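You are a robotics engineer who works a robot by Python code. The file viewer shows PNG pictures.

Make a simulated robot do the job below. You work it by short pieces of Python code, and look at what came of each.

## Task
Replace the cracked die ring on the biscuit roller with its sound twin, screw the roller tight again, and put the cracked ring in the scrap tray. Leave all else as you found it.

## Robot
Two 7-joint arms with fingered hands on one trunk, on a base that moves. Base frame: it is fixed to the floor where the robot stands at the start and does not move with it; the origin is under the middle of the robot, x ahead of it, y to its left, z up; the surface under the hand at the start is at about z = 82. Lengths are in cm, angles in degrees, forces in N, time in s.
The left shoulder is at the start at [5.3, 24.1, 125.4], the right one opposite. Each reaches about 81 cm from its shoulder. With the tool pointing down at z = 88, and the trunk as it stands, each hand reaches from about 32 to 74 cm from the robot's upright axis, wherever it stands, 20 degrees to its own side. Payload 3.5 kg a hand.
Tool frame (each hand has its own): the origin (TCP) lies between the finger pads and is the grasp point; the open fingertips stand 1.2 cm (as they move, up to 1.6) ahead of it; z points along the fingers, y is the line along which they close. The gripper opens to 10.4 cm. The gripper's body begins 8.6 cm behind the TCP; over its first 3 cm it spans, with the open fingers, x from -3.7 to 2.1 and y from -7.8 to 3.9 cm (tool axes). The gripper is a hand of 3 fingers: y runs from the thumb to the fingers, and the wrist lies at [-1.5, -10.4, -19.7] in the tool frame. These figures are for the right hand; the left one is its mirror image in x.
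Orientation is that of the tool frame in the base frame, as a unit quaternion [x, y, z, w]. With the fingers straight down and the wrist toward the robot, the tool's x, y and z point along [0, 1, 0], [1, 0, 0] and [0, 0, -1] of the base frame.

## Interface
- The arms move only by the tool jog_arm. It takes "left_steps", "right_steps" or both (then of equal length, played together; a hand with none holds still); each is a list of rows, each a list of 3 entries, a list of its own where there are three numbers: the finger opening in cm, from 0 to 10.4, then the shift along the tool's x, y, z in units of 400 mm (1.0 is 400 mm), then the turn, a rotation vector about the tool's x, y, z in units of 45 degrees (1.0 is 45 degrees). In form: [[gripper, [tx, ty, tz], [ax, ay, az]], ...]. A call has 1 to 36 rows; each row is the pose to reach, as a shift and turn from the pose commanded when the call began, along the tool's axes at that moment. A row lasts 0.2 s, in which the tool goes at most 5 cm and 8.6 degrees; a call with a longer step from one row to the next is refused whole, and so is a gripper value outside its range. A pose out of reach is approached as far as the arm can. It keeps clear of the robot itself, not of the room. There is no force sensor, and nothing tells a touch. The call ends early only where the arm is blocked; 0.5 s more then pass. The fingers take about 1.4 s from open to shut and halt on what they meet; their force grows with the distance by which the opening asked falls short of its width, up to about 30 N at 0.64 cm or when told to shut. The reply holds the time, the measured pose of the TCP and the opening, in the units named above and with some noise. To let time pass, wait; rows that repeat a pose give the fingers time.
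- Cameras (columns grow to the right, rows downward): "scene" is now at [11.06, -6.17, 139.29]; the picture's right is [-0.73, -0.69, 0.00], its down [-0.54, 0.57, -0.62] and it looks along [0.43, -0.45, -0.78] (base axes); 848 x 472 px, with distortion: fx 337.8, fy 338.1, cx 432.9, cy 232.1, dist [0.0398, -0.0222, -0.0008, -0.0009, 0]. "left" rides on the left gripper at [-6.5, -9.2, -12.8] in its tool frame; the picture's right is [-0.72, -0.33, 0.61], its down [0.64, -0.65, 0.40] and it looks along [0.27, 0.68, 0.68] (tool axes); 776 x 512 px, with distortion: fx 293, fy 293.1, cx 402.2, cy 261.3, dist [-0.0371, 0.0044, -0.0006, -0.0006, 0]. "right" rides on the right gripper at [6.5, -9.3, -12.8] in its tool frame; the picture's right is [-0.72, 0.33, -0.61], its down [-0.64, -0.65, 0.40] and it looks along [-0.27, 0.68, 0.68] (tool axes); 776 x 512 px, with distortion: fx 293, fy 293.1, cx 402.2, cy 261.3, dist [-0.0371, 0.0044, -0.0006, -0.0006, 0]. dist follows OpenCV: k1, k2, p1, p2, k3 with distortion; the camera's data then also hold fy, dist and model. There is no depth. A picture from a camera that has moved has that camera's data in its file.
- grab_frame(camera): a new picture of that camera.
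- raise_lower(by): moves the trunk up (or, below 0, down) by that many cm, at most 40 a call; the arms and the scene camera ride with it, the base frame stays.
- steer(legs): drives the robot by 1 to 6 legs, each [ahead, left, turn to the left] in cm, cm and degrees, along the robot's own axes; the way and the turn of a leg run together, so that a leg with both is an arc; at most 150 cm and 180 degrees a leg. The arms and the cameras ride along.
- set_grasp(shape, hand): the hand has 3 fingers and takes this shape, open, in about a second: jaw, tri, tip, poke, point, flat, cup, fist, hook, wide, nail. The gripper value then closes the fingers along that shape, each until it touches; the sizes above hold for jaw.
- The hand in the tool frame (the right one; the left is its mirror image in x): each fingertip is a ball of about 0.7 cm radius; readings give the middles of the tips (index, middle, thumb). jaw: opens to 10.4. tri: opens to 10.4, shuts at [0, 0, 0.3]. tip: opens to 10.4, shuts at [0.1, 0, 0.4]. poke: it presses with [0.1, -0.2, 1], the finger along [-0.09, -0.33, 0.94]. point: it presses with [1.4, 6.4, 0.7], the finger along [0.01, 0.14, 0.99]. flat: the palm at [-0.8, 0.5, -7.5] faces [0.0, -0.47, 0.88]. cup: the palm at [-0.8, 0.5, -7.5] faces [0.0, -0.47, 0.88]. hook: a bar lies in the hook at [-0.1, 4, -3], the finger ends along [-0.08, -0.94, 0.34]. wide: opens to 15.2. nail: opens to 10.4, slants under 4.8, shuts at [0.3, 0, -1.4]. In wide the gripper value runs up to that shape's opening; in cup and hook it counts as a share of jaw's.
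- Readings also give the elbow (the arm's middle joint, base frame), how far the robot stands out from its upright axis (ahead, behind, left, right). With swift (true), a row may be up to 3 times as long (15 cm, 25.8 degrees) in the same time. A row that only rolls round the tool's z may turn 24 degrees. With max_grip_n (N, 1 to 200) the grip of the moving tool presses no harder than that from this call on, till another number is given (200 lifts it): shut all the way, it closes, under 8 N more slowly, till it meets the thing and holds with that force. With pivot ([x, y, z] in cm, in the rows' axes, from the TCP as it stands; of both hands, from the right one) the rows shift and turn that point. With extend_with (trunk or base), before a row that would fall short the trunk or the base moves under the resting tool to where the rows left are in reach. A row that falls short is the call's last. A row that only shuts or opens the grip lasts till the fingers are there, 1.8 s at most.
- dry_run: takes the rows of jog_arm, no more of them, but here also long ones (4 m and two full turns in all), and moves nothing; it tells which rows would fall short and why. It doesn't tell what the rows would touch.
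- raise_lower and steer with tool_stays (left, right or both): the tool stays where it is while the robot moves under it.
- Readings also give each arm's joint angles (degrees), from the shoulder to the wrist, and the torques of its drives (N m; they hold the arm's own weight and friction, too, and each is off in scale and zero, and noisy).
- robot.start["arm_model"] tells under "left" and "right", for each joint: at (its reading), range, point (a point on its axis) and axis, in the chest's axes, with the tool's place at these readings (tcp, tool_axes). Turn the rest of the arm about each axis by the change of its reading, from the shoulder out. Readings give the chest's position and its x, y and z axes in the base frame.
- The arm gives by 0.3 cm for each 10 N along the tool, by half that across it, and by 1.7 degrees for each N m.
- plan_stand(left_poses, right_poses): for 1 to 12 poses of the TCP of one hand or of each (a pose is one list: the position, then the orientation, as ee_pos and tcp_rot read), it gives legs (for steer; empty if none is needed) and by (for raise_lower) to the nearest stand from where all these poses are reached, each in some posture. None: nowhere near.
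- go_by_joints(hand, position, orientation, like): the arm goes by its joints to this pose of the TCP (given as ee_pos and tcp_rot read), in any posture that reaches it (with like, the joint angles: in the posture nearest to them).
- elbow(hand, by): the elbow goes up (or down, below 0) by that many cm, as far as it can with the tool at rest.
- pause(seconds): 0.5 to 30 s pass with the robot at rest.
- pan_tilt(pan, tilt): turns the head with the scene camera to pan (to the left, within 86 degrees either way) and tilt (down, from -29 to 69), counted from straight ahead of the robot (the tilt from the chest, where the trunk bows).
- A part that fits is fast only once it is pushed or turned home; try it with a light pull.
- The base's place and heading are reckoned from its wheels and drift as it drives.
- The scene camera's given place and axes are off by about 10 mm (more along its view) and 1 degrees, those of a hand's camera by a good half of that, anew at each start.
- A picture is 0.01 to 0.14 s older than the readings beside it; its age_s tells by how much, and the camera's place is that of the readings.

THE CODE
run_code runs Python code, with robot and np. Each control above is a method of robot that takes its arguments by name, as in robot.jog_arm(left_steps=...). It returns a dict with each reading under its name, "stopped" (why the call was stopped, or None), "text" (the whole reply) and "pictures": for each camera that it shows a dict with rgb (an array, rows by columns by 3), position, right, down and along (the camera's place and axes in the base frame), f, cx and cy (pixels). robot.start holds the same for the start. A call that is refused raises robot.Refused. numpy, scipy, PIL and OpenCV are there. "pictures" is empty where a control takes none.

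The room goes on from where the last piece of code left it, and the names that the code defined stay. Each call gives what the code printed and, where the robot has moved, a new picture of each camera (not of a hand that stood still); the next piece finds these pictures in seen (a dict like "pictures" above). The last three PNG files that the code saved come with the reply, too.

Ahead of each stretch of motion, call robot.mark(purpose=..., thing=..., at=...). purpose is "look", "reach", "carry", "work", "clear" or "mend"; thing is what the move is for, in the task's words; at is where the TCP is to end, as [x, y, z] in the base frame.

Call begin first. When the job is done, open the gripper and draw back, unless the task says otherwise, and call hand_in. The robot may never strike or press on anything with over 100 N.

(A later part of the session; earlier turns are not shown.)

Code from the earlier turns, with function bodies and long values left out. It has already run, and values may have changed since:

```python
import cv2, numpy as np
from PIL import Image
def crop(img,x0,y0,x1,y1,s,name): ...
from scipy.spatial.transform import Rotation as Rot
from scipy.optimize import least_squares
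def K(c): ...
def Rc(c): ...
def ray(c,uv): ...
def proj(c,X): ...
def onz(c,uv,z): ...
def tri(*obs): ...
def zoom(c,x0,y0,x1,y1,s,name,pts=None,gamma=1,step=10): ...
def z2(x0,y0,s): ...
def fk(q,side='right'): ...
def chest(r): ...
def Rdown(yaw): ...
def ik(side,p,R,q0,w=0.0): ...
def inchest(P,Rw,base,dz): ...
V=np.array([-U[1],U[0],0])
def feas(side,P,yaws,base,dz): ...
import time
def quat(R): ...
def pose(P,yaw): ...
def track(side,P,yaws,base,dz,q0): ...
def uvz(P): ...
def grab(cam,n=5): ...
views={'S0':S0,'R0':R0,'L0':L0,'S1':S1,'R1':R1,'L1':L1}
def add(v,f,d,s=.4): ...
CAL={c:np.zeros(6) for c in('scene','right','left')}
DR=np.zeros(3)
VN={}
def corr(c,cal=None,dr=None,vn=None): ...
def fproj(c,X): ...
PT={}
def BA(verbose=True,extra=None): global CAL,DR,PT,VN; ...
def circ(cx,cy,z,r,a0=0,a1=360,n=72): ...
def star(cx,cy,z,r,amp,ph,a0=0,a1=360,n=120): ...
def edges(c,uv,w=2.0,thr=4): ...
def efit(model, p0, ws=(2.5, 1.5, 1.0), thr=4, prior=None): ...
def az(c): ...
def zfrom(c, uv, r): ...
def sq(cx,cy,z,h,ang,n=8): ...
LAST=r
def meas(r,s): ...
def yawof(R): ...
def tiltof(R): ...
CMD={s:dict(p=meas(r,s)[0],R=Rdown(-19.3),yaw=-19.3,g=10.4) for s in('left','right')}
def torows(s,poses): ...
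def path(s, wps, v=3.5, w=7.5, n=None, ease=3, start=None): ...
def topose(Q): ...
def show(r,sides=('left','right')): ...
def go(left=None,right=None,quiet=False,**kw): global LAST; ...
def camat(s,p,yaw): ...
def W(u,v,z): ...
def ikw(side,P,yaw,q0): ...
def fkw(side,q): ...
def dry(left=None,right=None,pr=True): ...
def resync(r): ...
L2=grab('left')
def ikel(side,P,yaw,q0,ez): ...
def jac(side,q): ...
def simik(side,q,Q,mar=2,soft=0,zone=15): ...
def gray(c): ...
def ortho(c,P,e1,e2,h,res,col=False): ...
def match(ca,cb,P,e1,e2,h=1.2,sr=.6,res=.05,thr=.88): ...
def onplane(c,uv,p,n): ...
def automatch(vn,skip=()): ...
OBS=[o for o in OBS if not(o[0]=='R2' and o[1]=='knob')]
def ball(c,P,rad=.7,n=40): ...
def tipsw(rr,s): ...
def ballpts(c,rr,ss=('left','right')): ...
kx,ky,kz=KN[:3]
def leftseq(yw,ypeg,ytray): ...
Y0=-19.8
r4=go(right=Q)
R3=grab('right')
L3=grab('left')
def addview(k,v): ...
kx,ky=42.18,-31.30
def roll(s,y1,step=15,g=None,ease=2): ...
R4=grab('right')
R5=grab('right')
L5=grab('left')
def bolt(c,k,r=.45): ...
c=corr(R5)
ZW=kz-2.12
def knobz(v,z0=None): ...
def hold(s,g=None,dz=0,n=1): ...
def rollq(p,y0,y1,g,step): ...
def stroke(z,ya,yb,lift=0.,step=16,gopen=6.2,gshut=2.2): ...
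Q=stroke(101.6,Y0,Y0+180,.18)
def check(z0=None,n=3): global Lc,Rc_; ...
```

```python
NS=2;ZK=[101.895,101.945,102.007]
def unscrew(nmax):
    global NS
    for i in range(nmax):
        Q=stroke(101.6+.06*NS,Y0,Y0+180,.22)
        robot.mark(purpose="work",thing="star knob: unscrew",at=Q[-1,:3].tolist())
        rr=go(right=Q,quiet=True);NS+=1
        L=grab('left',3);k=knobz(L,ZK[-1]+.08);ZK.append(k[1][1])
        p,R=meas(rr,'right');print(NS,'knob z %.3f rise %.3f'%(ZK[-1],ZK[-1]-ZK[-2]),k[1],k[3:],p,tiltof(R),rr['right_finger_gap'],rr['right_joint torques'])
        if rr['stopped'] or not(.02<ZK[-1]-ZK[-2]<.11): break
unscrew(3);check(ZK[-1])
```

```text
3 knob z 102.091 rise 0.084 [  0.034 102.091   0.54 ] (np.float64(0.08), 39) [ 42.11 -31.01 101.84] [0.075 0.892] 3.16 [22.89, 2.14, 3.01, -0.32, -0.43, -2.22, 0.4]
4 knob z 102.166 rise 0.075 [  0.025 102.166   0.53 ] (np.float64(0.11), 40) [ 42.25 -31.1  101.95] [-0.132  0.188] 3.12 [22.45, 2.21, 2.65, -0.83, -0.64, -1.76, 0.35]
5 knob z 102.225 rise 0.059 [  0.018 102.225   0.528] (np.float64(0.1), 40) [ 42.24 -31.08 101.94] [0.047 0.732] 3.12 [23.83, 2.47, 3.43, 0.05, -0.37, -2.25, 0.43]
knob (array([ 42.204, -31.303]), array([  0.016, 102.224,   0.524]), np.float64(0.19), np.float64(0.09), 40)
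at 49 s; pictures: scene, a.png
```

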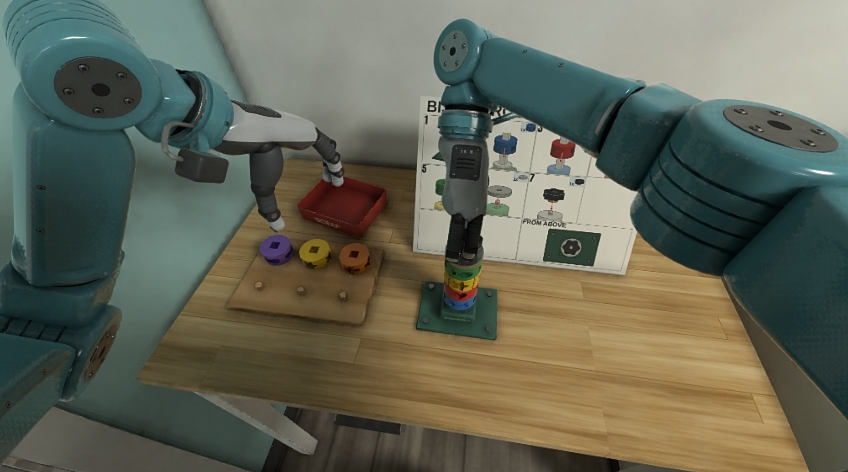

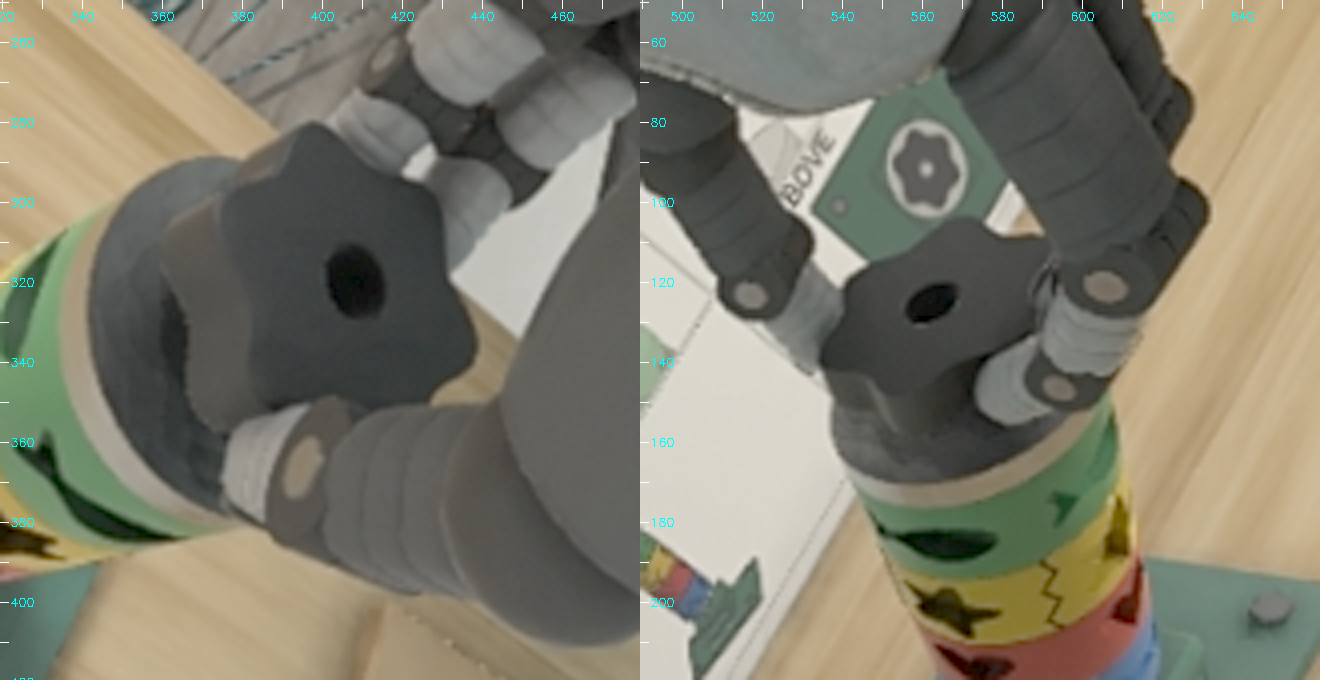

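```python
def unscrew(nmax):
    global NS
    for i in range(nmax):
        Q=stroke(101.6+ZK[-1]-101.895,Y0,Y0+180,.22)
        robot.mark(purpose="work",thing="star knob: unscrew",at=Q[-1,:3].tolist())
        rr=go(right=Q,quiet=True);NS+=1
        L=grab('left',3);k=knobz(L,ZK[-1]+.08);ZK.append(k[1][1])
        p,R=meas(rr,'right');print(NS,'knob z %.3f rise %.3f'%(ZK[-1],ZK[-1]-ZK[-2]),k[1],k[3:],p,tiltof(R),rr['right_finger_gap'],rr['right_joint torques'])
        if rr['stopped'] or not(.02<ZK[-1]-ZK[-2]<.115) or rr['right_joint torques'][0]<21.3: break
unscrew(2);check(ZK[-1])
```

```text
6 knob z 102.300 rise 0.075 [  0.034 102.3     0.526] (np.float64(0.1), 40) [ 42.24 -30.84 102.12] [0.235 0.864] 2.79 [23.87, 2.92, 2.67, -0.68, -0.77, -2.79, 0.55]
7 knob z 102.393 rise 0.094 [  0.023 102.393   0.53 ] (np.float64(0.1), 40) [ 42.21 -31.04 102.02] [0.179 0.545] 3.15 [22.37, 1.94, 2.77, -0.33, -0.56, -1.86, 0.36]
knob (array([ 42.382, -31.376]), array([  0.025, 102.391,   0.529]), np.float64(0.2), np.float64(0.1), 40)
at 65 s; pictures: scene, a.png
```

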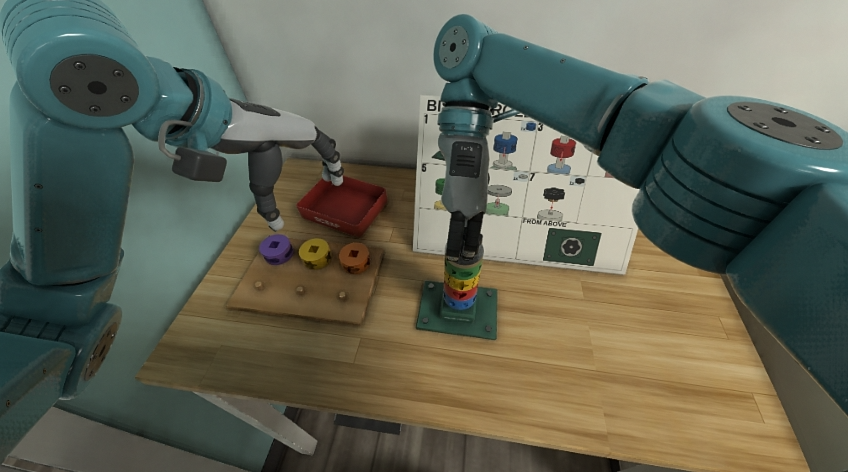

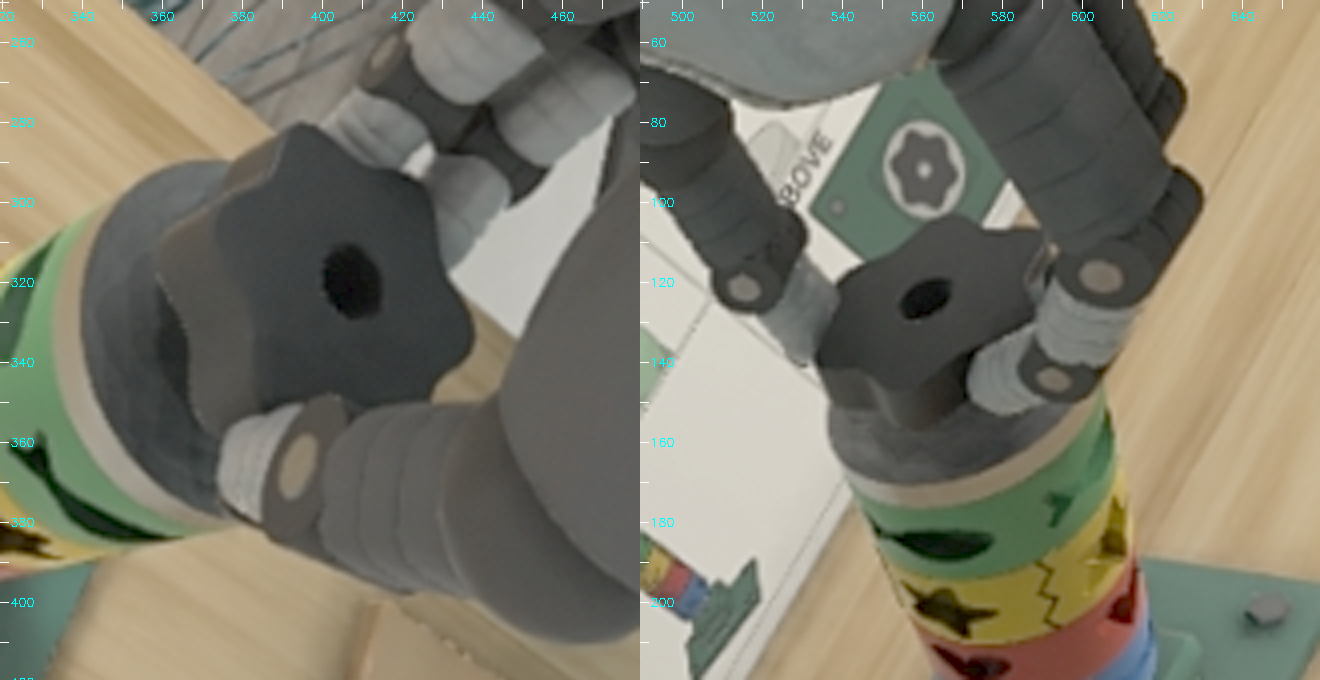

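```python
unscrew(2);check(ZK[-1])
```

```text
8 knob z 102.609 rise 0.215 [  0.097 102.609   0.511] (np.float64(0.12), 40) [ 42.22 -31.09 102.3 ] [0.421 0.996] 2.88 [21.96, 2.84, 2.24, -0.48, -0.8, -2.42, 0.46]
knob (array([ 42.392, -31.378]), array([  0.098, 102.609,   0.509]), np.float64(0.19), np.float64(0.12), 40)
at 73 s; pictures: scene, a.png
```

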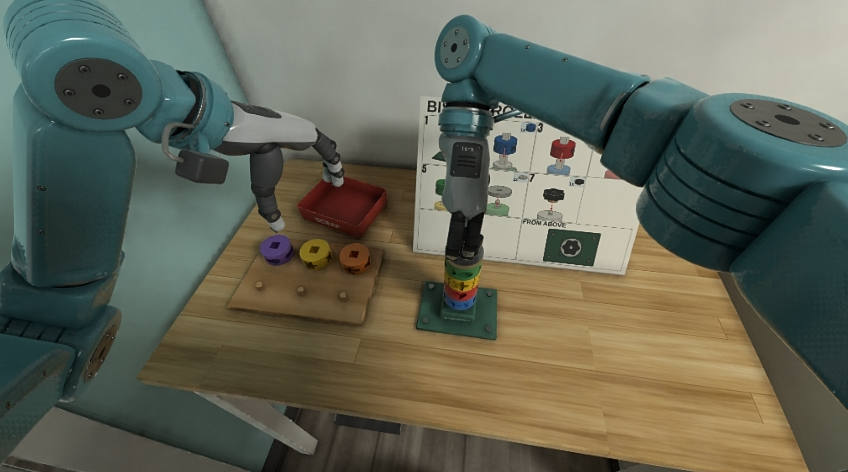

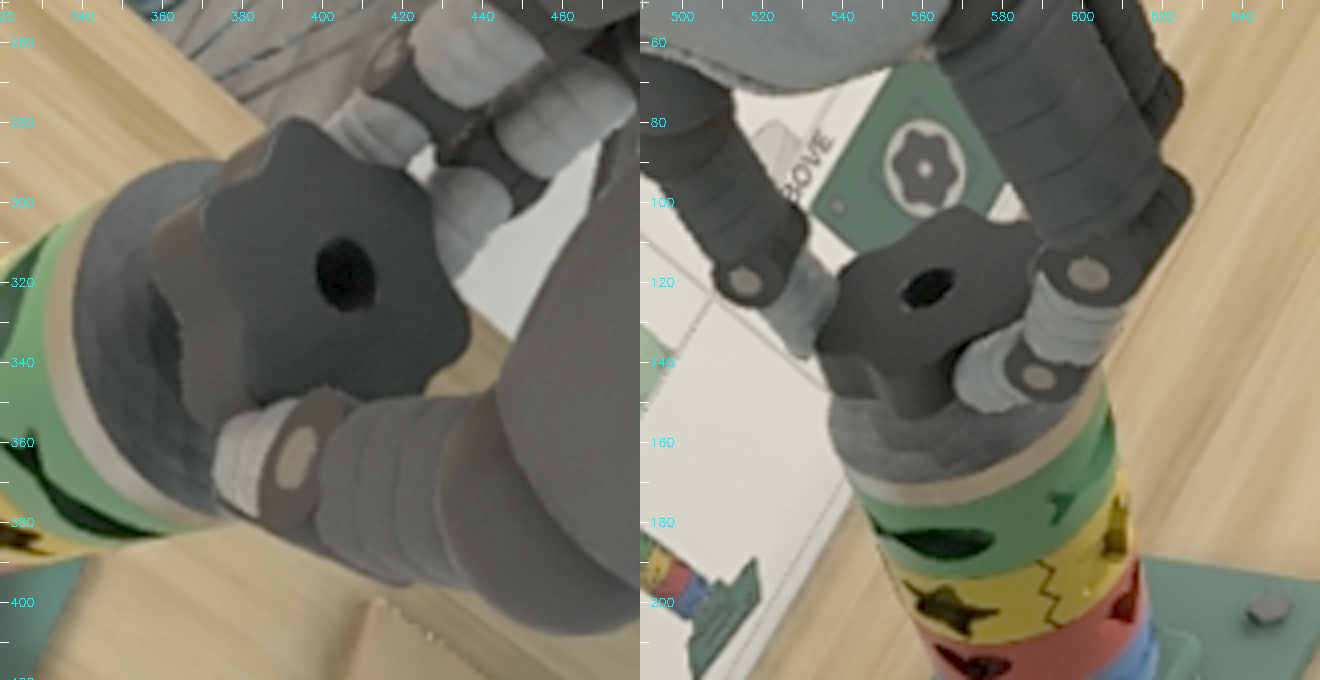

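```python
def knobmodel(p):
    X=star(0,0,0,2.17,.233,p[3]);H=circ(0,0,0,.53,n=40);R=Rot.from_rotvec(np.radians([p[4],p[5],0])).as_matrix()
    return [X@R.T+p[:3],H@R.T+p[:3]]
def fitknob(vs,P0,phs=range(0,60,10),ws=(4,2.5,1.5,1)):
    cs=[corr(v) for v in vs];res=[]
    for ph in phs:
        p,e,n=efit(lambda p:[(c,X) for c in cs for X in knobmodel(p)],[*P0,ph,0,0],ws=ws,thr=3,prior=[0,0,0,0,.1,.1]);res.append((e/n,p,e,n))
    return min(res,key=lambda x:x[0])[1:]
Rk0,Lk0=Rc_,Lc
pk,e,n=fitknob([Rk0,Lk0],[kx,ky,102.6]);print(pk,e,n)
print(fitknob([Rk0],pk[:3],[pk[3]]),fitknob([Lk0],pk[:3],[pk[3]]))
for v,box,nm in((Rk0,(340,260,460,380),'a.png'),(Lk0,(510,80,630,200),'b.png')):
    zoom(v,*box,7,nm,pts=np.vstack([fproj(corr(v),X) for X in knobmodel(pk)]),gamma=.5)
show(LAST,['right']);print(CMD['right'])
```

```text
[ 42.268 -31.3   102.671  24.979   2.476  -1.545] 0.25 257
(array([ 42.104, -31.019, 102.399,  25.114,   1.558,  -1.256]), np.float64(0.2), 139) (array([ 42.446, -31.774, 102.23 ,  24.13 ,   1.682,  -1.059]), np.float64(0.17), 151)
t 73.3 stopped None base [-0.85, -17.98, -19.3] chest [2.38, -18.63, 125.85]
right [ 42.22 -31.09 102.3 ] d [ 0.04   0.21  -0.018] yaw 160.21 tilt [0.42 1.  ] gap 2.88 tips [[0.54, 2.53, 0.34], [-1.23, 2.08, 0.32], [-0.05, -2.41, 0.25]] 
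   q [90.3, -10.2, -87.9, 36.8, 114.0, -111.4, -127.7] tq [21.96, 2.84, 2.24, -0.48, -0.8, -2.42, 0.46] elbow uvz [ 39.3 -32.8 123.3]
{'p': array([ 42.18 , -31.3  , 102.318]), 'R': array([[-0.339, -0.941,  0.   ],
       [-0.941,  0.339,  0.   ],
       [ 0.   ,  0.   , -1.   ]]), 'yaw': 160.2, 'g': 2.2}
at 73 s; pictures: a.png, b.png
```

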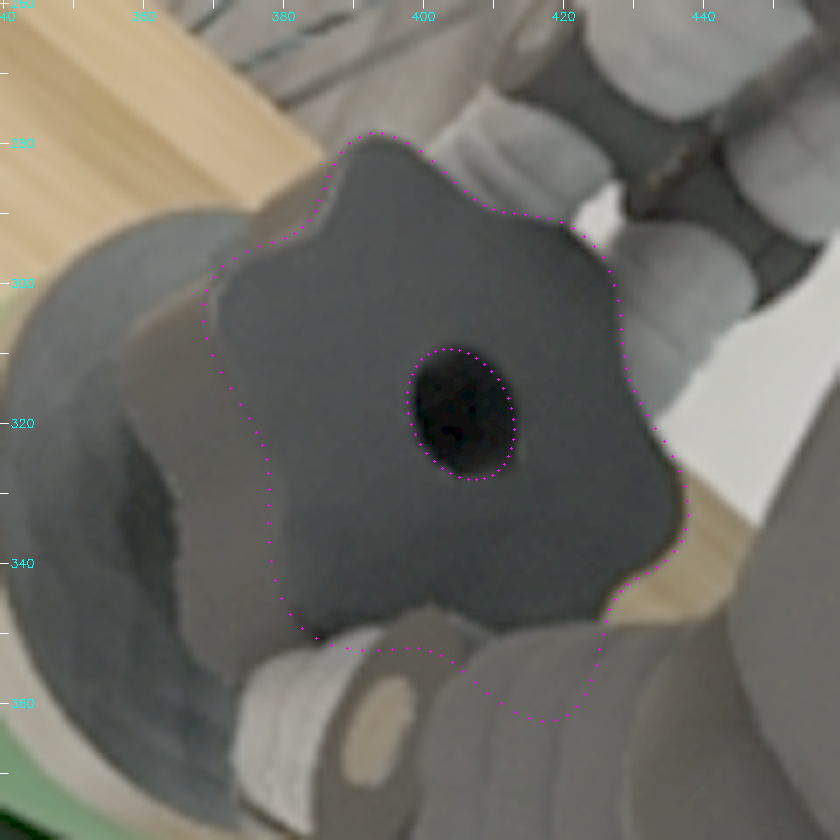

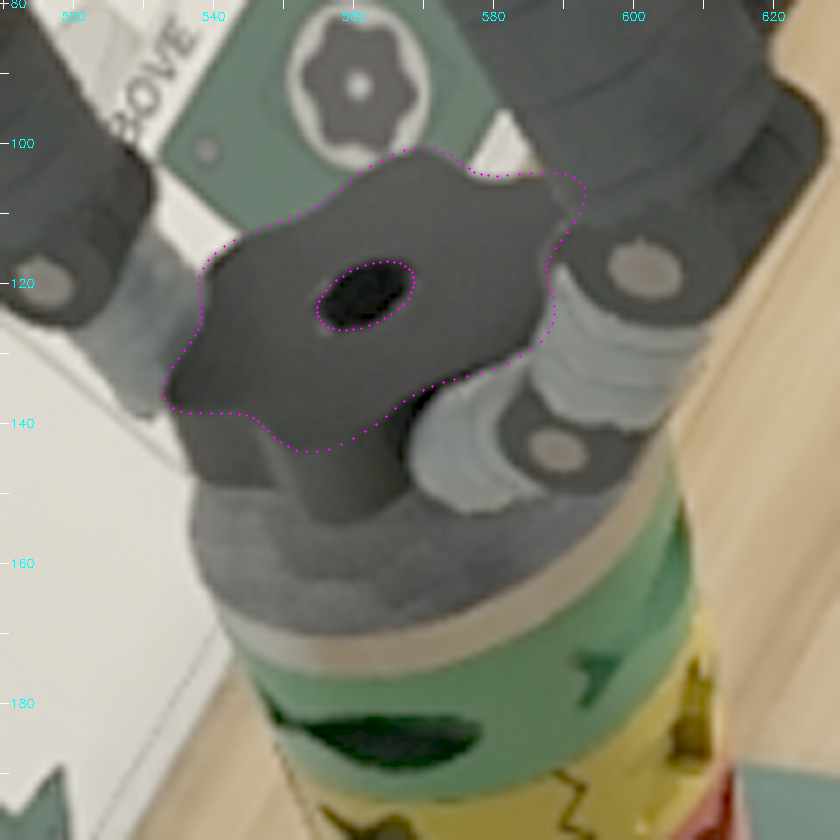

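```python
robot.mark(purpose="carry",thing="star knob off the stud",at=[kx,ky,104.5])
c=CMD['right']
Q=np.array([[kx+.02,ky+.12,z,c['yaw'],2.2] for z in(102.5,102.8,103.2,103.8,104.3,104.5)])
r8=go(right=Q)
Rk1=grab('right');Lk1=grab('left')
zoom(Rk1,300,250,480,430,5,'a.png',gamma=.55);zoom(Lk1,490,40,660,220,5,'b.png',gamma=.55)
for P_,y in [(W(50,-37,95),20),(W(50,-35,95),40),(W(52,-35,93),40),(W(52,-34,95),60),(W(52,-36,97),30)]:
    c=camat('right',P_,y);print(uvz(P_),y,uvz(c['position']),fproj(c,[[kx,ky,106],[kx,ky,100],[kx,ky,93],PT['p3']]).round(0).tolist())
```

```text
t 75.3 stopped None base [-0.84, -17.98, -19.3] chest [2.26, -18.78, 125.87]
right [ 42.1  -31.26 104.45] d [-0.1  -0.08 -0.05] yaw 160.05 tilt [0.03 0.16] gap 2.88 tips [[0.54, 2.53, 0.34], [-1.14, 2.03, 0.32], [-0.08, -2.47, 0.25]] 
   q [92.2, -10.2, -86.4, 37.2, 114.2, -113.9, -125.7] tq [20.61, 0.76, 4.44, 0.89, 0.24, -0.48, 0.26] elbow uvz [ 39.7 -32.7 124.4]
[ 50. -37.  95.] 20 [ 38.6 -37.3 107.5] [[392.0, -142.0], [336.0, -21.0], [295.0, 71.0], [211.0, -5.0]]
[ 50. -35.  95.] 40 [ 39.4 -39.2 107.5] [[486.0, -25.0], [424.0, 56.0], [373.0, 122.0], [327.0, 63.0]]
[ 52. -35.  93.] 40 [ 41.4 -39.2 105.5] [[492.0, -90.0], [421.0, 13.0], [366.0, 93.0], [320.0, 42.0]]
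[ 52. -34.  95.] 60 [ 43.4 -41.6 107.5] [[530.0, 33.0], [465.0, 99.0], [412.0, 153.0], [394.0, 115.0]]
[ 52. -36.  97.] 30 [ 40.8 -38.3 109.5] [[397.0, -65.0], [346.0, 30.0], [307.0, 105.0], [256.0, 36.0]]
at 75 s; pictures: scene, right, a.png, b.png
```

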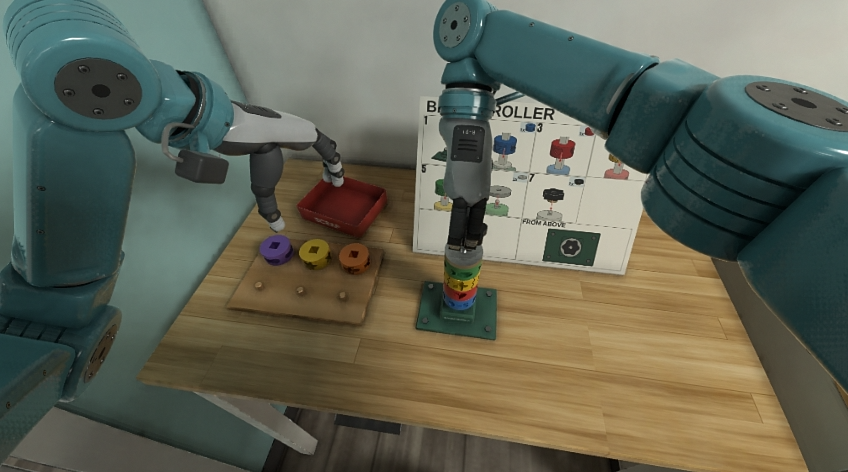

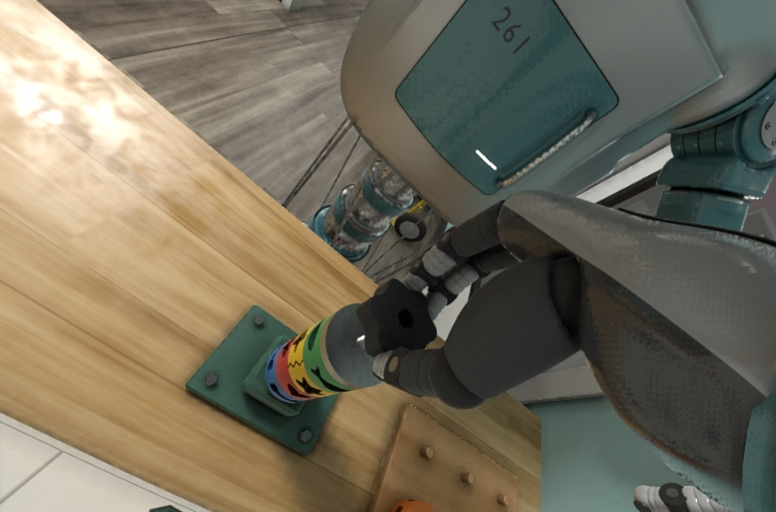

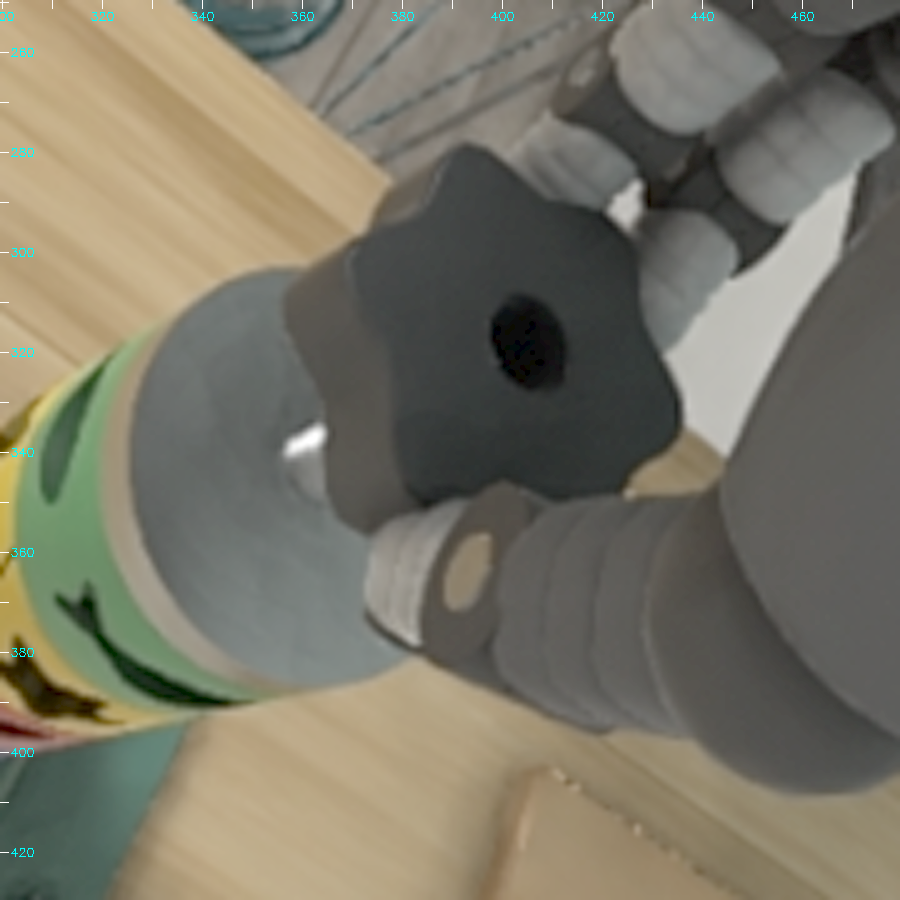

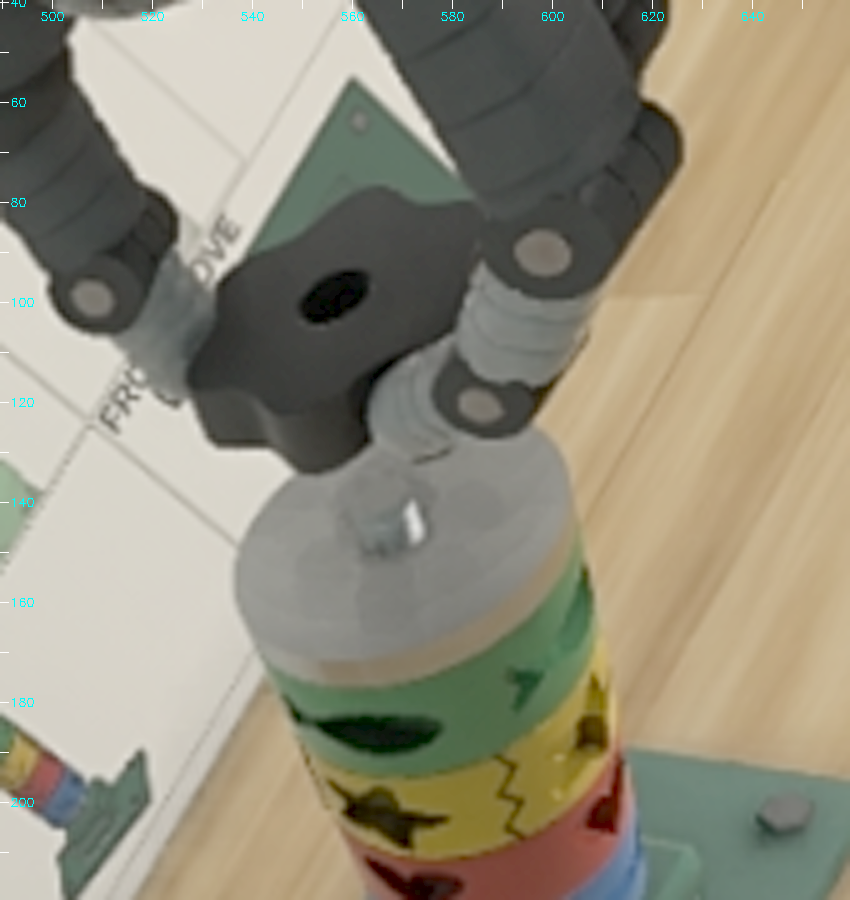

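```python
def tool(rr,s,X): p,R=meas(rr,s);return R.T@(X-p)
fR=z2(320,250,6);fL=z2(490,50,6)
X,res=tri((corr(R3),fR(380,848)),(corr(L3),fL(722,454)));print('thumb IP at 6.4',tool(r4,'right',X),res)
c=corr(L3);p,R=meas(r4,'right')
for nm,uv in(('index DIP',(88,503)),('index PIP',(15,398)),('thumb inner edge',(652,455)),('thumb inner edge2',(628,340)),('thumb inner edge3',(600,240)),('thumb tip inner',(655,520))):
    print(nm,tool(r4,'right',onplane(c,fL(*uv),p+R[:,0]*(1.3 if 'index' in nm else 0),R[:,0])))
pk1,e,n=fitknob([Rk1,Lk1],[kx,ky,104.8],[25]);print(pk1,e,n,tool(r8,'right',pk1[:3]))
```

```text
thumb IP at 6.4 [ 0.844 -4.435 -1.745] [array([-0.1,  0.3]), array([-0.2, -0. ])]
index DIP [ 1.3    4.722 -1.043]
index PIP [ 1.3    5.032 -3.322]
thumb inner edge [ 0.    -3.129 -0.75 ]
thumb inner edge2 [ 0.    -3.134 -2.706]
thumb inner edge3 [ 0.    -3.063 -4.24 ]
thumb tip inner [ 0.    -2.993  0.473]
[ 42.102 -31.644 104.865  23.061   1.172   0.469] 0.19 169 [ 0.359 -0.133 -0.416]
at 75 s; pictures: none, as the robot has not moved
```

```python
kx,ky=42.21,-31.26
YL=-64.4
CMD['left']['p']=np.array([47.0,-11.72,109.2])
def offs(yaw,x,y=0): return (Rdown(yaw)@np.array([x,y,0]))[:2]
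gx,gy=np.array([kx,ky])-offs(YL,.1)
RW=W(52,-36,99)
QL=path('left',[[43.2,-27.5,105.5,YL+3,8],[gx,gy,102.3,YL,7.8],[gx,gy,98.05,YL,7.6]],v=[2.2,1.6,1.4],ease=3)
QR=path('right',[W(51,-24,105)+[110,2.2],RW+[55,2.2]],v=3,w=8.3,ease=2)
n=max(len(QL)+2,len(QR));print(len(QL),len(QR))
QL=np.vstack([hold('left',n=n-len(QL)),QL]);QR=np.vstack([QR]+[QR[-1:]]*(n-len(QR)))
print(np.linalg.norm(QL[:,:3]-QR[:,:3],axis=1).round(0))
o=simik('left',LAST['left_joint angles'],QL,10);print([round(e@V,1) for _,e in o],o[-1][0])
dry(left=QL,right=QR)
```

```text
16 15
[21. 22. 23. 22. 22. 21. 20. 19. 19. 18. 18. 18. 19. 20. 21. 20. 20. 20.]
[np.float64(25.9), np.float64(25.9), np.float64(25.4), np.float64(24.5), np.float64(23.2), np.float64(21.8), np.float64(20.5), np.float64(19.1), np.float64(17.8), np.float64(16.5), np.float64(15.3), np.float64(14.4), np.float64(13.6), np.float64(13.3), np.float64(13.6), np.float64(13.8), np.float64(14.0), np.float64(14.0)] [ 46.183  17.154 -47.329 112.273  37.076 -86.827  16.075]
every row is in reach
at 75 s; pictures: scene
```

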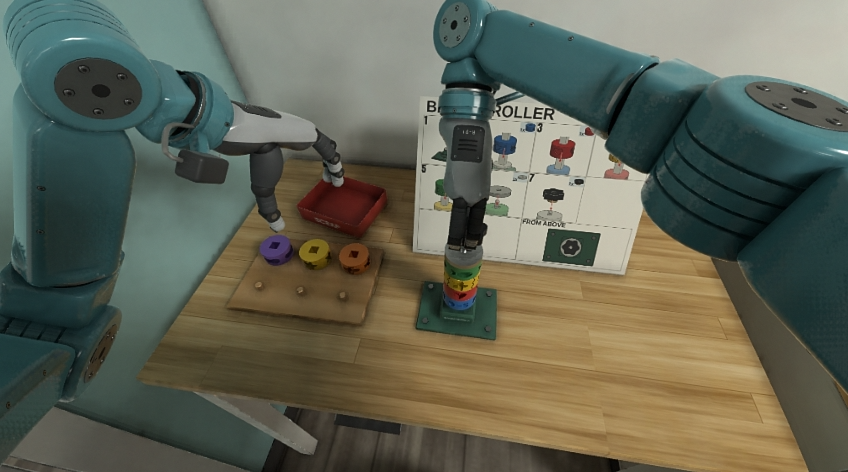

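```python
robot.mark(purpose="reach",thing="green die ring with the washer on it (knob carried aside)",at=QL[-1,:3].tolist())
r9=go(left=QL,right=QR)
L6=grab('left');R6=grab('right');addview('L6',L6);addview('R6',R6)
c=corr(L6);zoom(L6,310,220,520,430,5,'a.png',pts=np.vstack([ballpts(c,r9,['left']),fproj(c,circ(kx,ky,ZW,2.78))]),gamma=.7)
c=corr(R6);u0=fproj(c,[kx,ky,98])[0].astype(int);print(u0)
zoom(R6,u0[0]-90,max(0,u0[1]-90),u0[0]+90,u0[1]+100,5,'b.png',pts=np.vstack([ballpts(c,r9,['left']),fproj(c,circ(kx,ky,ZW,2.78))]),gamma=.7)
```

```text
t 79.2 stopped None base [-0.84, -17.98, -19.3] chest [2.46, -18.75, 125.7]
left [ 42.06 -31.29  97.92] d [-0.06   0.013 -0.13 ] yaw -64.46 tilt [0.09 0.14] gap 7.58 tips [[-0.57, 4.5, 0.36], [1.1, 4.48, 0.34], [0.05, -4.59, 0.28]] 
   q [49.5, 19.7, -51.4, 112.5, 39.4, -84.5, 19.5] tq [10.56, -0.94, 4.56, 3.24, -0.28, 0.78, 0.0] elbow uvz [ 32.1  15.5 105.8]
right [ 37.16 -51.14  98.96] d [-0.019  0.024 -0.04 ] yaw 54.98 tilt [ 0.11 -0.03] gap 2.88 tips [[0.59, 2.48, 0.44], [-1.05, 2.08, 0.32], [-0.14, -2.42, 0.23]] 
   q [87.0, 56.5, -91.4, 102.5, 104.9, -51.1, -36.5] tq [16.69, 0.97, 7.28, 0.83, 0.18, 0.66, 0.22] elbow uvz [ 29.4 -64.5 122.6]
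L6 16 ['b2', 'b3', 'fa']
R6 4 []
[405 125]
at 79 s; pictures: scene, right, left, a.png, b.png
```

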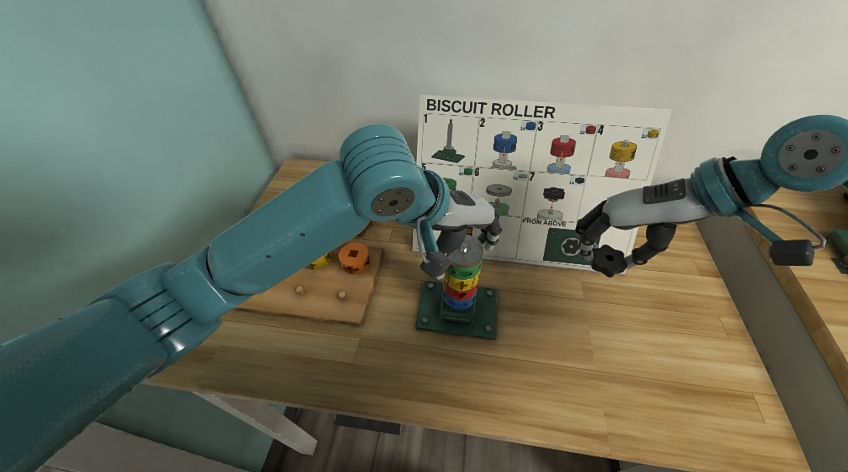

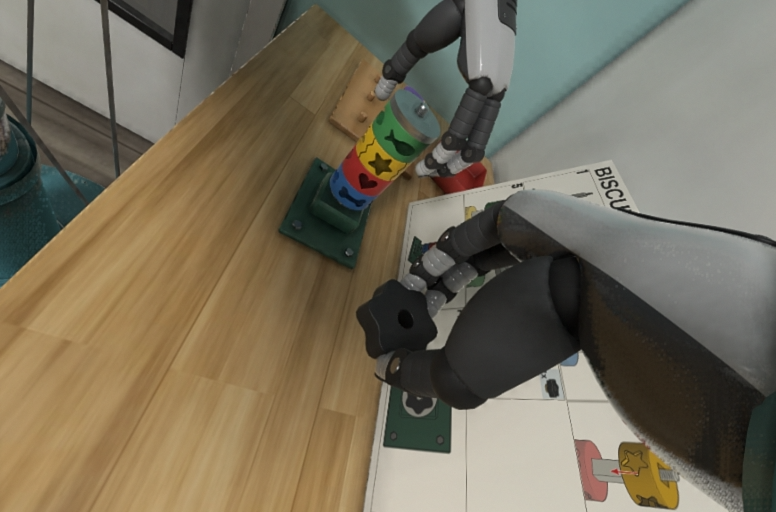

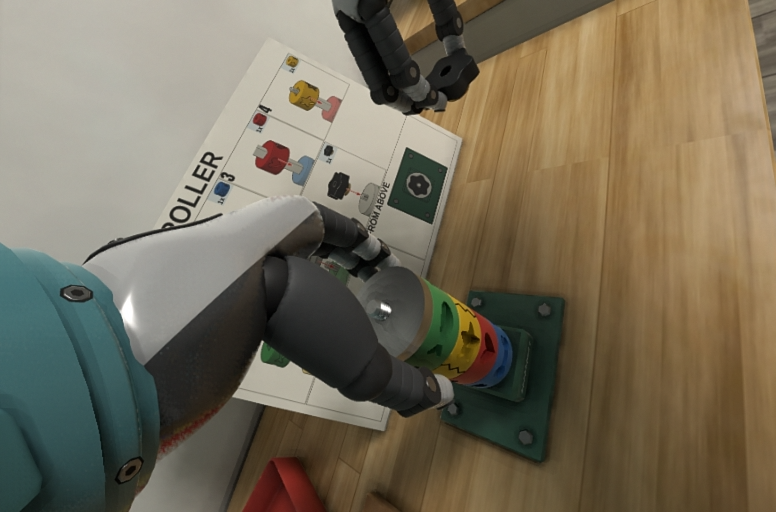

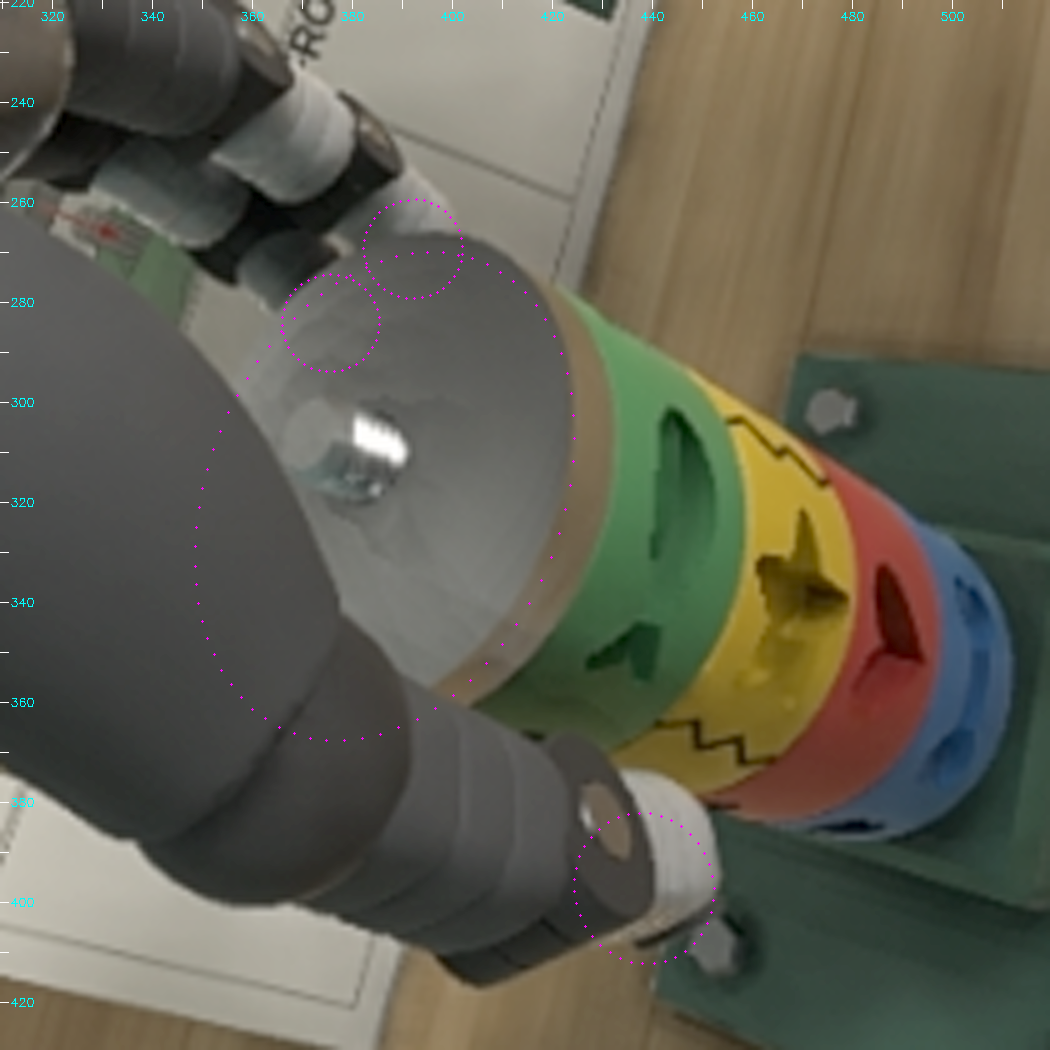

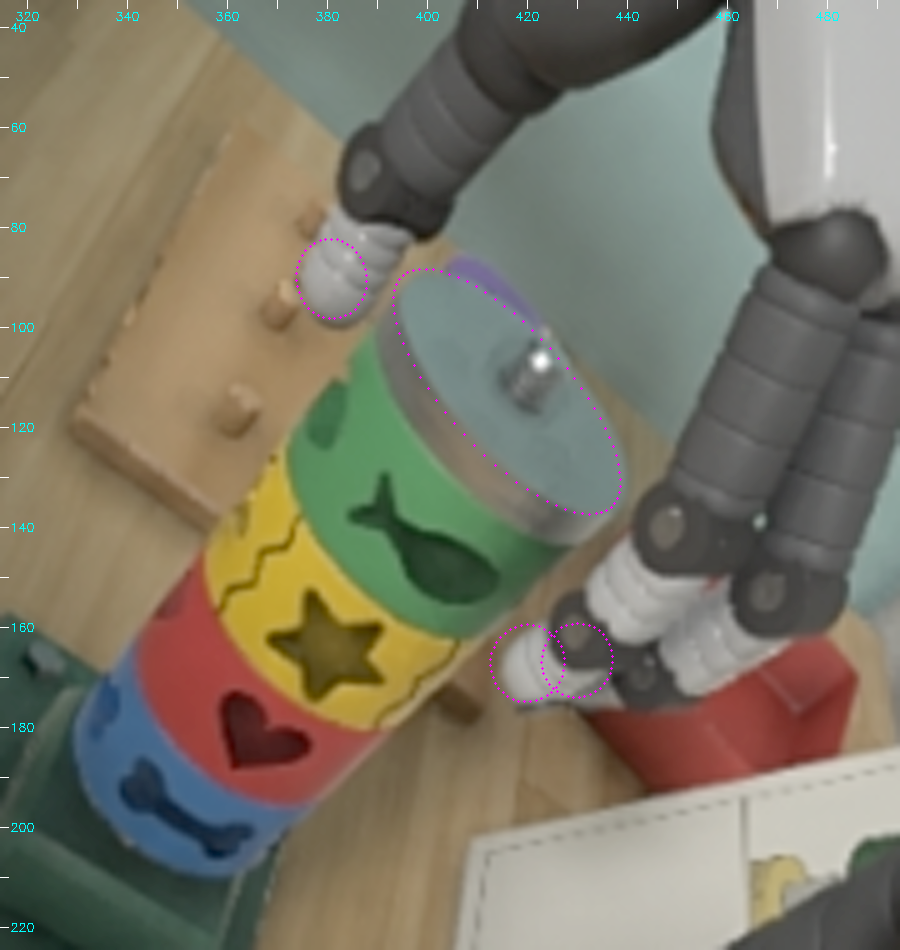

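```python
import inspect
src_sp=(.12,.07)
def BA(verbose=True):
    global CAL,DR,VN,PT
    cnt={}
    for o in OBS: cnt[o[1]]=cnt.get(o[1],0)+1
    names=sorted(n for n in cnt if cnt[n]>1)
    idx={n:i for i,n in enumerate(names)};vs=sorted({o[0] for o in OBS})
    X=np.array([PT[n] if n in PT else tri(*[(corr(views[o[0]]),o[2]) for o in OBS if o[1]==n])[0] for n in names])
    by={v:[o for o in OBS if o[0]==v and o[1] in idx] for v in vs}
    by={v:(np.array([idx[o[1]] for o in l],int),np.array([o[2] for o in l]),np.array([o[3] for o in l]),l) for v,l in by.items() if l};vs=list(by)
    x0=np.r_[CAL['scene'],CAL['right'],CAL['left'],DR,np.concatenate([VN.get(v,np.zeros(6)) for v in vs]),X.ravel()];nv=21+6*len(vs)
    def un(x): return {'scene':x[:6],'right':x[6:12],'left':x[12:18]},x[18:21],{v:x[21+6*i:27+6*i] for i,v in enumerate(vs)},x[nv:].reshape(-1,3)
    sp=np.r_[[.7]*3,.6,.6,1,[.4]*3,[.4]*3,[.4]*3,[.4]*3,.6,.6,.7,np.tile([src_sp[0]]*3+[src_sp[1]]*3,len(vs))]
    flat=[[idx[n] for n in g if n in idx] for g in (('b1','b2','b3','b4'),('p1','p2','p3'),('pur','yel','ora'))]
    def f(x):
        cal,dr,vn,X=un(x);res=[]
        for v,(i,uv,s,_) in by.items():
            e=((fproj(corr(views[v],cal,dr,vn),X[i])-uv)/s[:,None]*1.5).ravel()
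            res.append(np.sign(e)*np.sqrt(2*4*(np.sqrt(1+e*e/4)-1)))
        res.append(x[:nv]/sp)
        for g in flat: res.append((X[g,2]-X[g,2].mean())/.02)
        m=X[[idx[n] for n in('b1','b2','b3','b4')],:2].mean(0)
        for n in('knob','washer','stud'):
            if n in idx: res.append((m-X[idx[n],:2])/.02)
        return np.concatenate(res)
    s=least_squares(f,x0,max_nfev=15)
    CAL,DR,VN,X=un(s.x);PT={n:X[i] for n,i in idx.items()}
    if verbose:
        print('cost',s.cost,CAL)
        for n in('knob','washer','p3','p2','yel','b1'):
            if n in PT: print(n,PT[n])
fa_=z2(310,220,5);fb_=z2(315,35,5)
OBS=[o for o in OBS if not(o[0]=='L6' and o[1] in('b2','b3'))]
add('L6',fa_,{'b3':(832,409)})
add('R6',fb_,{'p3':(241,403),'p2':(285,295)},.8)
zoom(R6,270,150,400,280,7,'a.png',pts=fproj(corr(R6),np.array([PT[k] for k in('b1','b2','b3','b4')])),gamma=.6)
zoom(L6,430,280,580,470,5,'b.png',pts=fproj(corr(L6),np.array([PT[k] for k in('b1','b2','b3','b4')])),gamma=.6)
for v in(L6,R6):
    c=corr(v);p,e,n=efit(lambda p:[(c,circ(p[0],p[1],ZW,p[2],n=120))],[kx,ky,2.78],ws=(5,3,1.5,1),thr=6);print(p,e,n,fproj(c,[p[0],p[1],ZW]))
```

```text
[ 42.26  -31.524   2.823] 0.1 64 [[382.685 311.565]]
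[ 42.413 -31.163   2.801] 0.11 112 [[418.47  113.014]]
at 79 s; pictures: a.png, b.png
```

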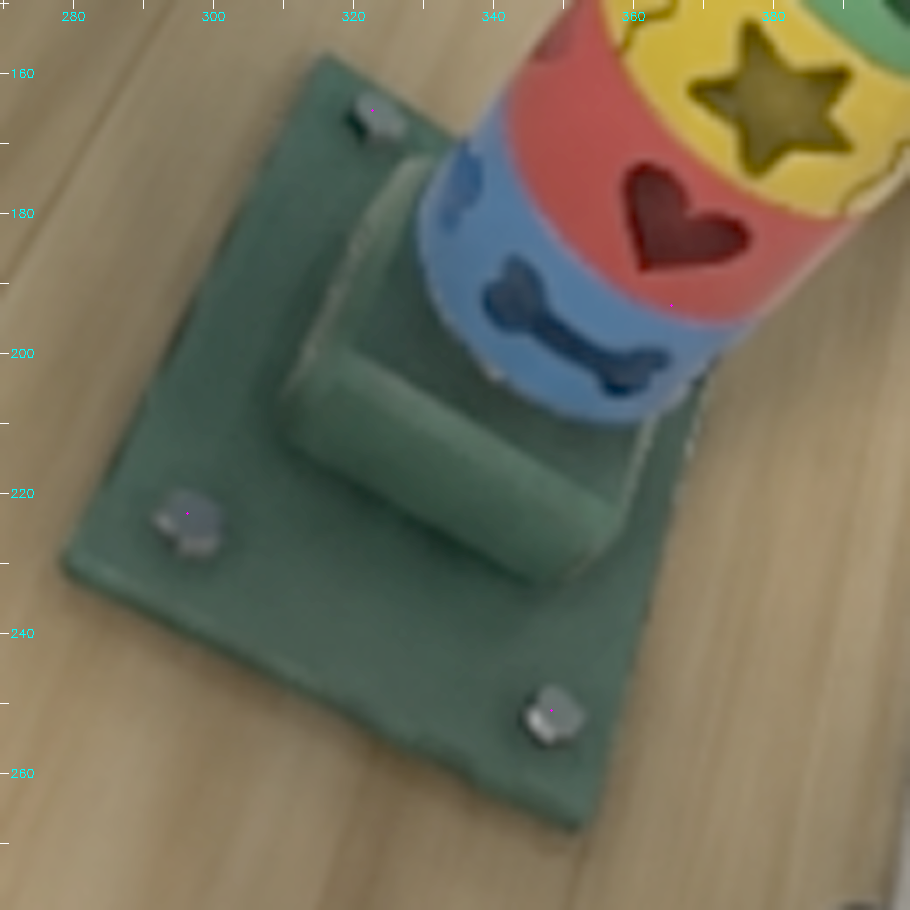

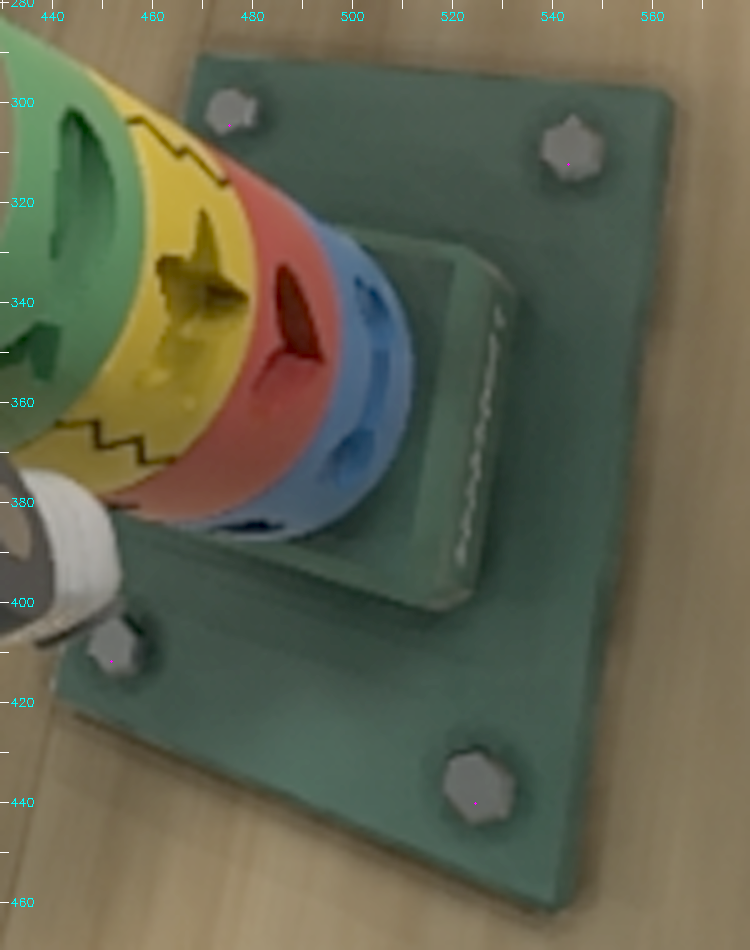

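```python
add('R6',z2(270,150,7),{'b1':(379,115),'b2':(191,519),'b3':(555,712)})
add('L6',z2(430,280,5),{'b2':(572,148),'b1':(479,787),'b4':(113,648)})
OBS.append(('L6','washer',np.array([382.685,311.565]),.4));OBS.append(('R6','washer',np.array([418.47,113.014]),.3))
t=time.time();BA();print(time.time()-t)
for k,v in VN.items(): print(k,v)
print('washer in tool',tool(r9,'left',PT['washer']))
p,R=meas(r9,'left');print(R.T@(L6['position']-p))
```

```text
cost 87.6206567268116 {'scene': array([ 0.825, -0.059,  0.296, -0.244,  0.265,  1.719]), 'right': array([ 0.121,  0.433,  0.237, -0.48 , -0.249,  0.238]), 'left': array([ 0.104,  0.336,  0.209, -0.062, -0.034, -0.848])}
knob [ 42.224 -31.214 101.939]
washer [ 42.244 -31.228  99.783]
p3 [ 48.122 -11.026  84.482]
p2 [50.836 -3.555 84.491]
yel [58.381 -6.224 86.195]
b1 [ 40.758 -24.877  83.253]
8.088469743728638
L0 [ 0.031 -0.007 -0.022 -0.027 -0.005  0.006]
L1 [ 0.063 -0.007 -0.026  0.014 -0.046  0.003]
L2 [-0.021  0.041  0.022  0.033 -0.123 -0.065]
L3 [-0.022  0.017 -0.039 -0.011  0.007  0.012]
L6 [-0.042 -0.014  0.084 -0.011  0.166  0.018]
R0 [-0.022  0.083 -0.002  0.041  0.016  0.005]
R1 [ 0.038  0.076  0.009  0.015 -0.027  0.047]
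R2 [ 0.038 -0.067 -0.02  -0.057  0.038 -0.054]
R3 [-0.034 -0.008 -0.109  0.009 -0.022 -0.042]
R4 [-0.04   0.032  0.03   0.057  0.009  0.023]
R5 [ 0.001 -0.068  0.04  -0.009 -0.009  0.006]
R6 [ 0.03  -0.01   0.073 -0.07  -0.013  0.021]
S0 [ 0.015 -0.024 -0.014  0.002  0.02  -0.025]
S1 [ 0.01   0.023  0.023 -0.005 -0.016  0.033]
washer in tool [ 0.197  0.021 -1.863]
[ -6.63   -9.088 -12.942]
at 79 s; pictures: none, as the robot has not moved
```

```python
def tcam(v):
    s=1 if v['cam']=='left' else -1
    c={k:x for k,x in v.items()};al=np.array([.269*s,.683,.679]);ri=np.array([-.7195,-.326*s,.613*s])
    c['position']=np.array([-6.52*s,-9.15,-12.79]);c['along']=al;c['right']=ri;c['down']=np.cross(al,ri);c['name']='tool';c['ep']=1
    return corr(c)
c=tcam(L6)
def arcs(p,z,r): return circ(p[0],p[1],z,r,n=120)
for r_ in(2.8,):
    p,e,n=efit(lambda p:[(c,circ(p[0],p[1],p[2],r_,n=150))],[.1,.2,-1.85],ws=(4,2,1),thr=6);print(p,e,n)
p,e,n=efit(lambda p:[(c,circ(p[0],p[1],-1.83,p[2],n=150))],[.1,.2,2.8],ws=(4,2,1),thr=6);print(p,e,n)
zoom(L6,310,220,520,430,5,'a.png',pts=np.vstack([fproj(c,ball(c,P)) for P in r9['left_fingertips']]+[fproj(c,circ(p[0],p[1],-1.83+dz,p[2])) for dz in(0,.9,3.9,6.9)]),gamma=.7)
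```

```text
[ 0.21   0.052 -1.746] 0.1 83
[ 0.158 -0.018  2.778] 0.1 82
at 79 s; pictures: a.png
```

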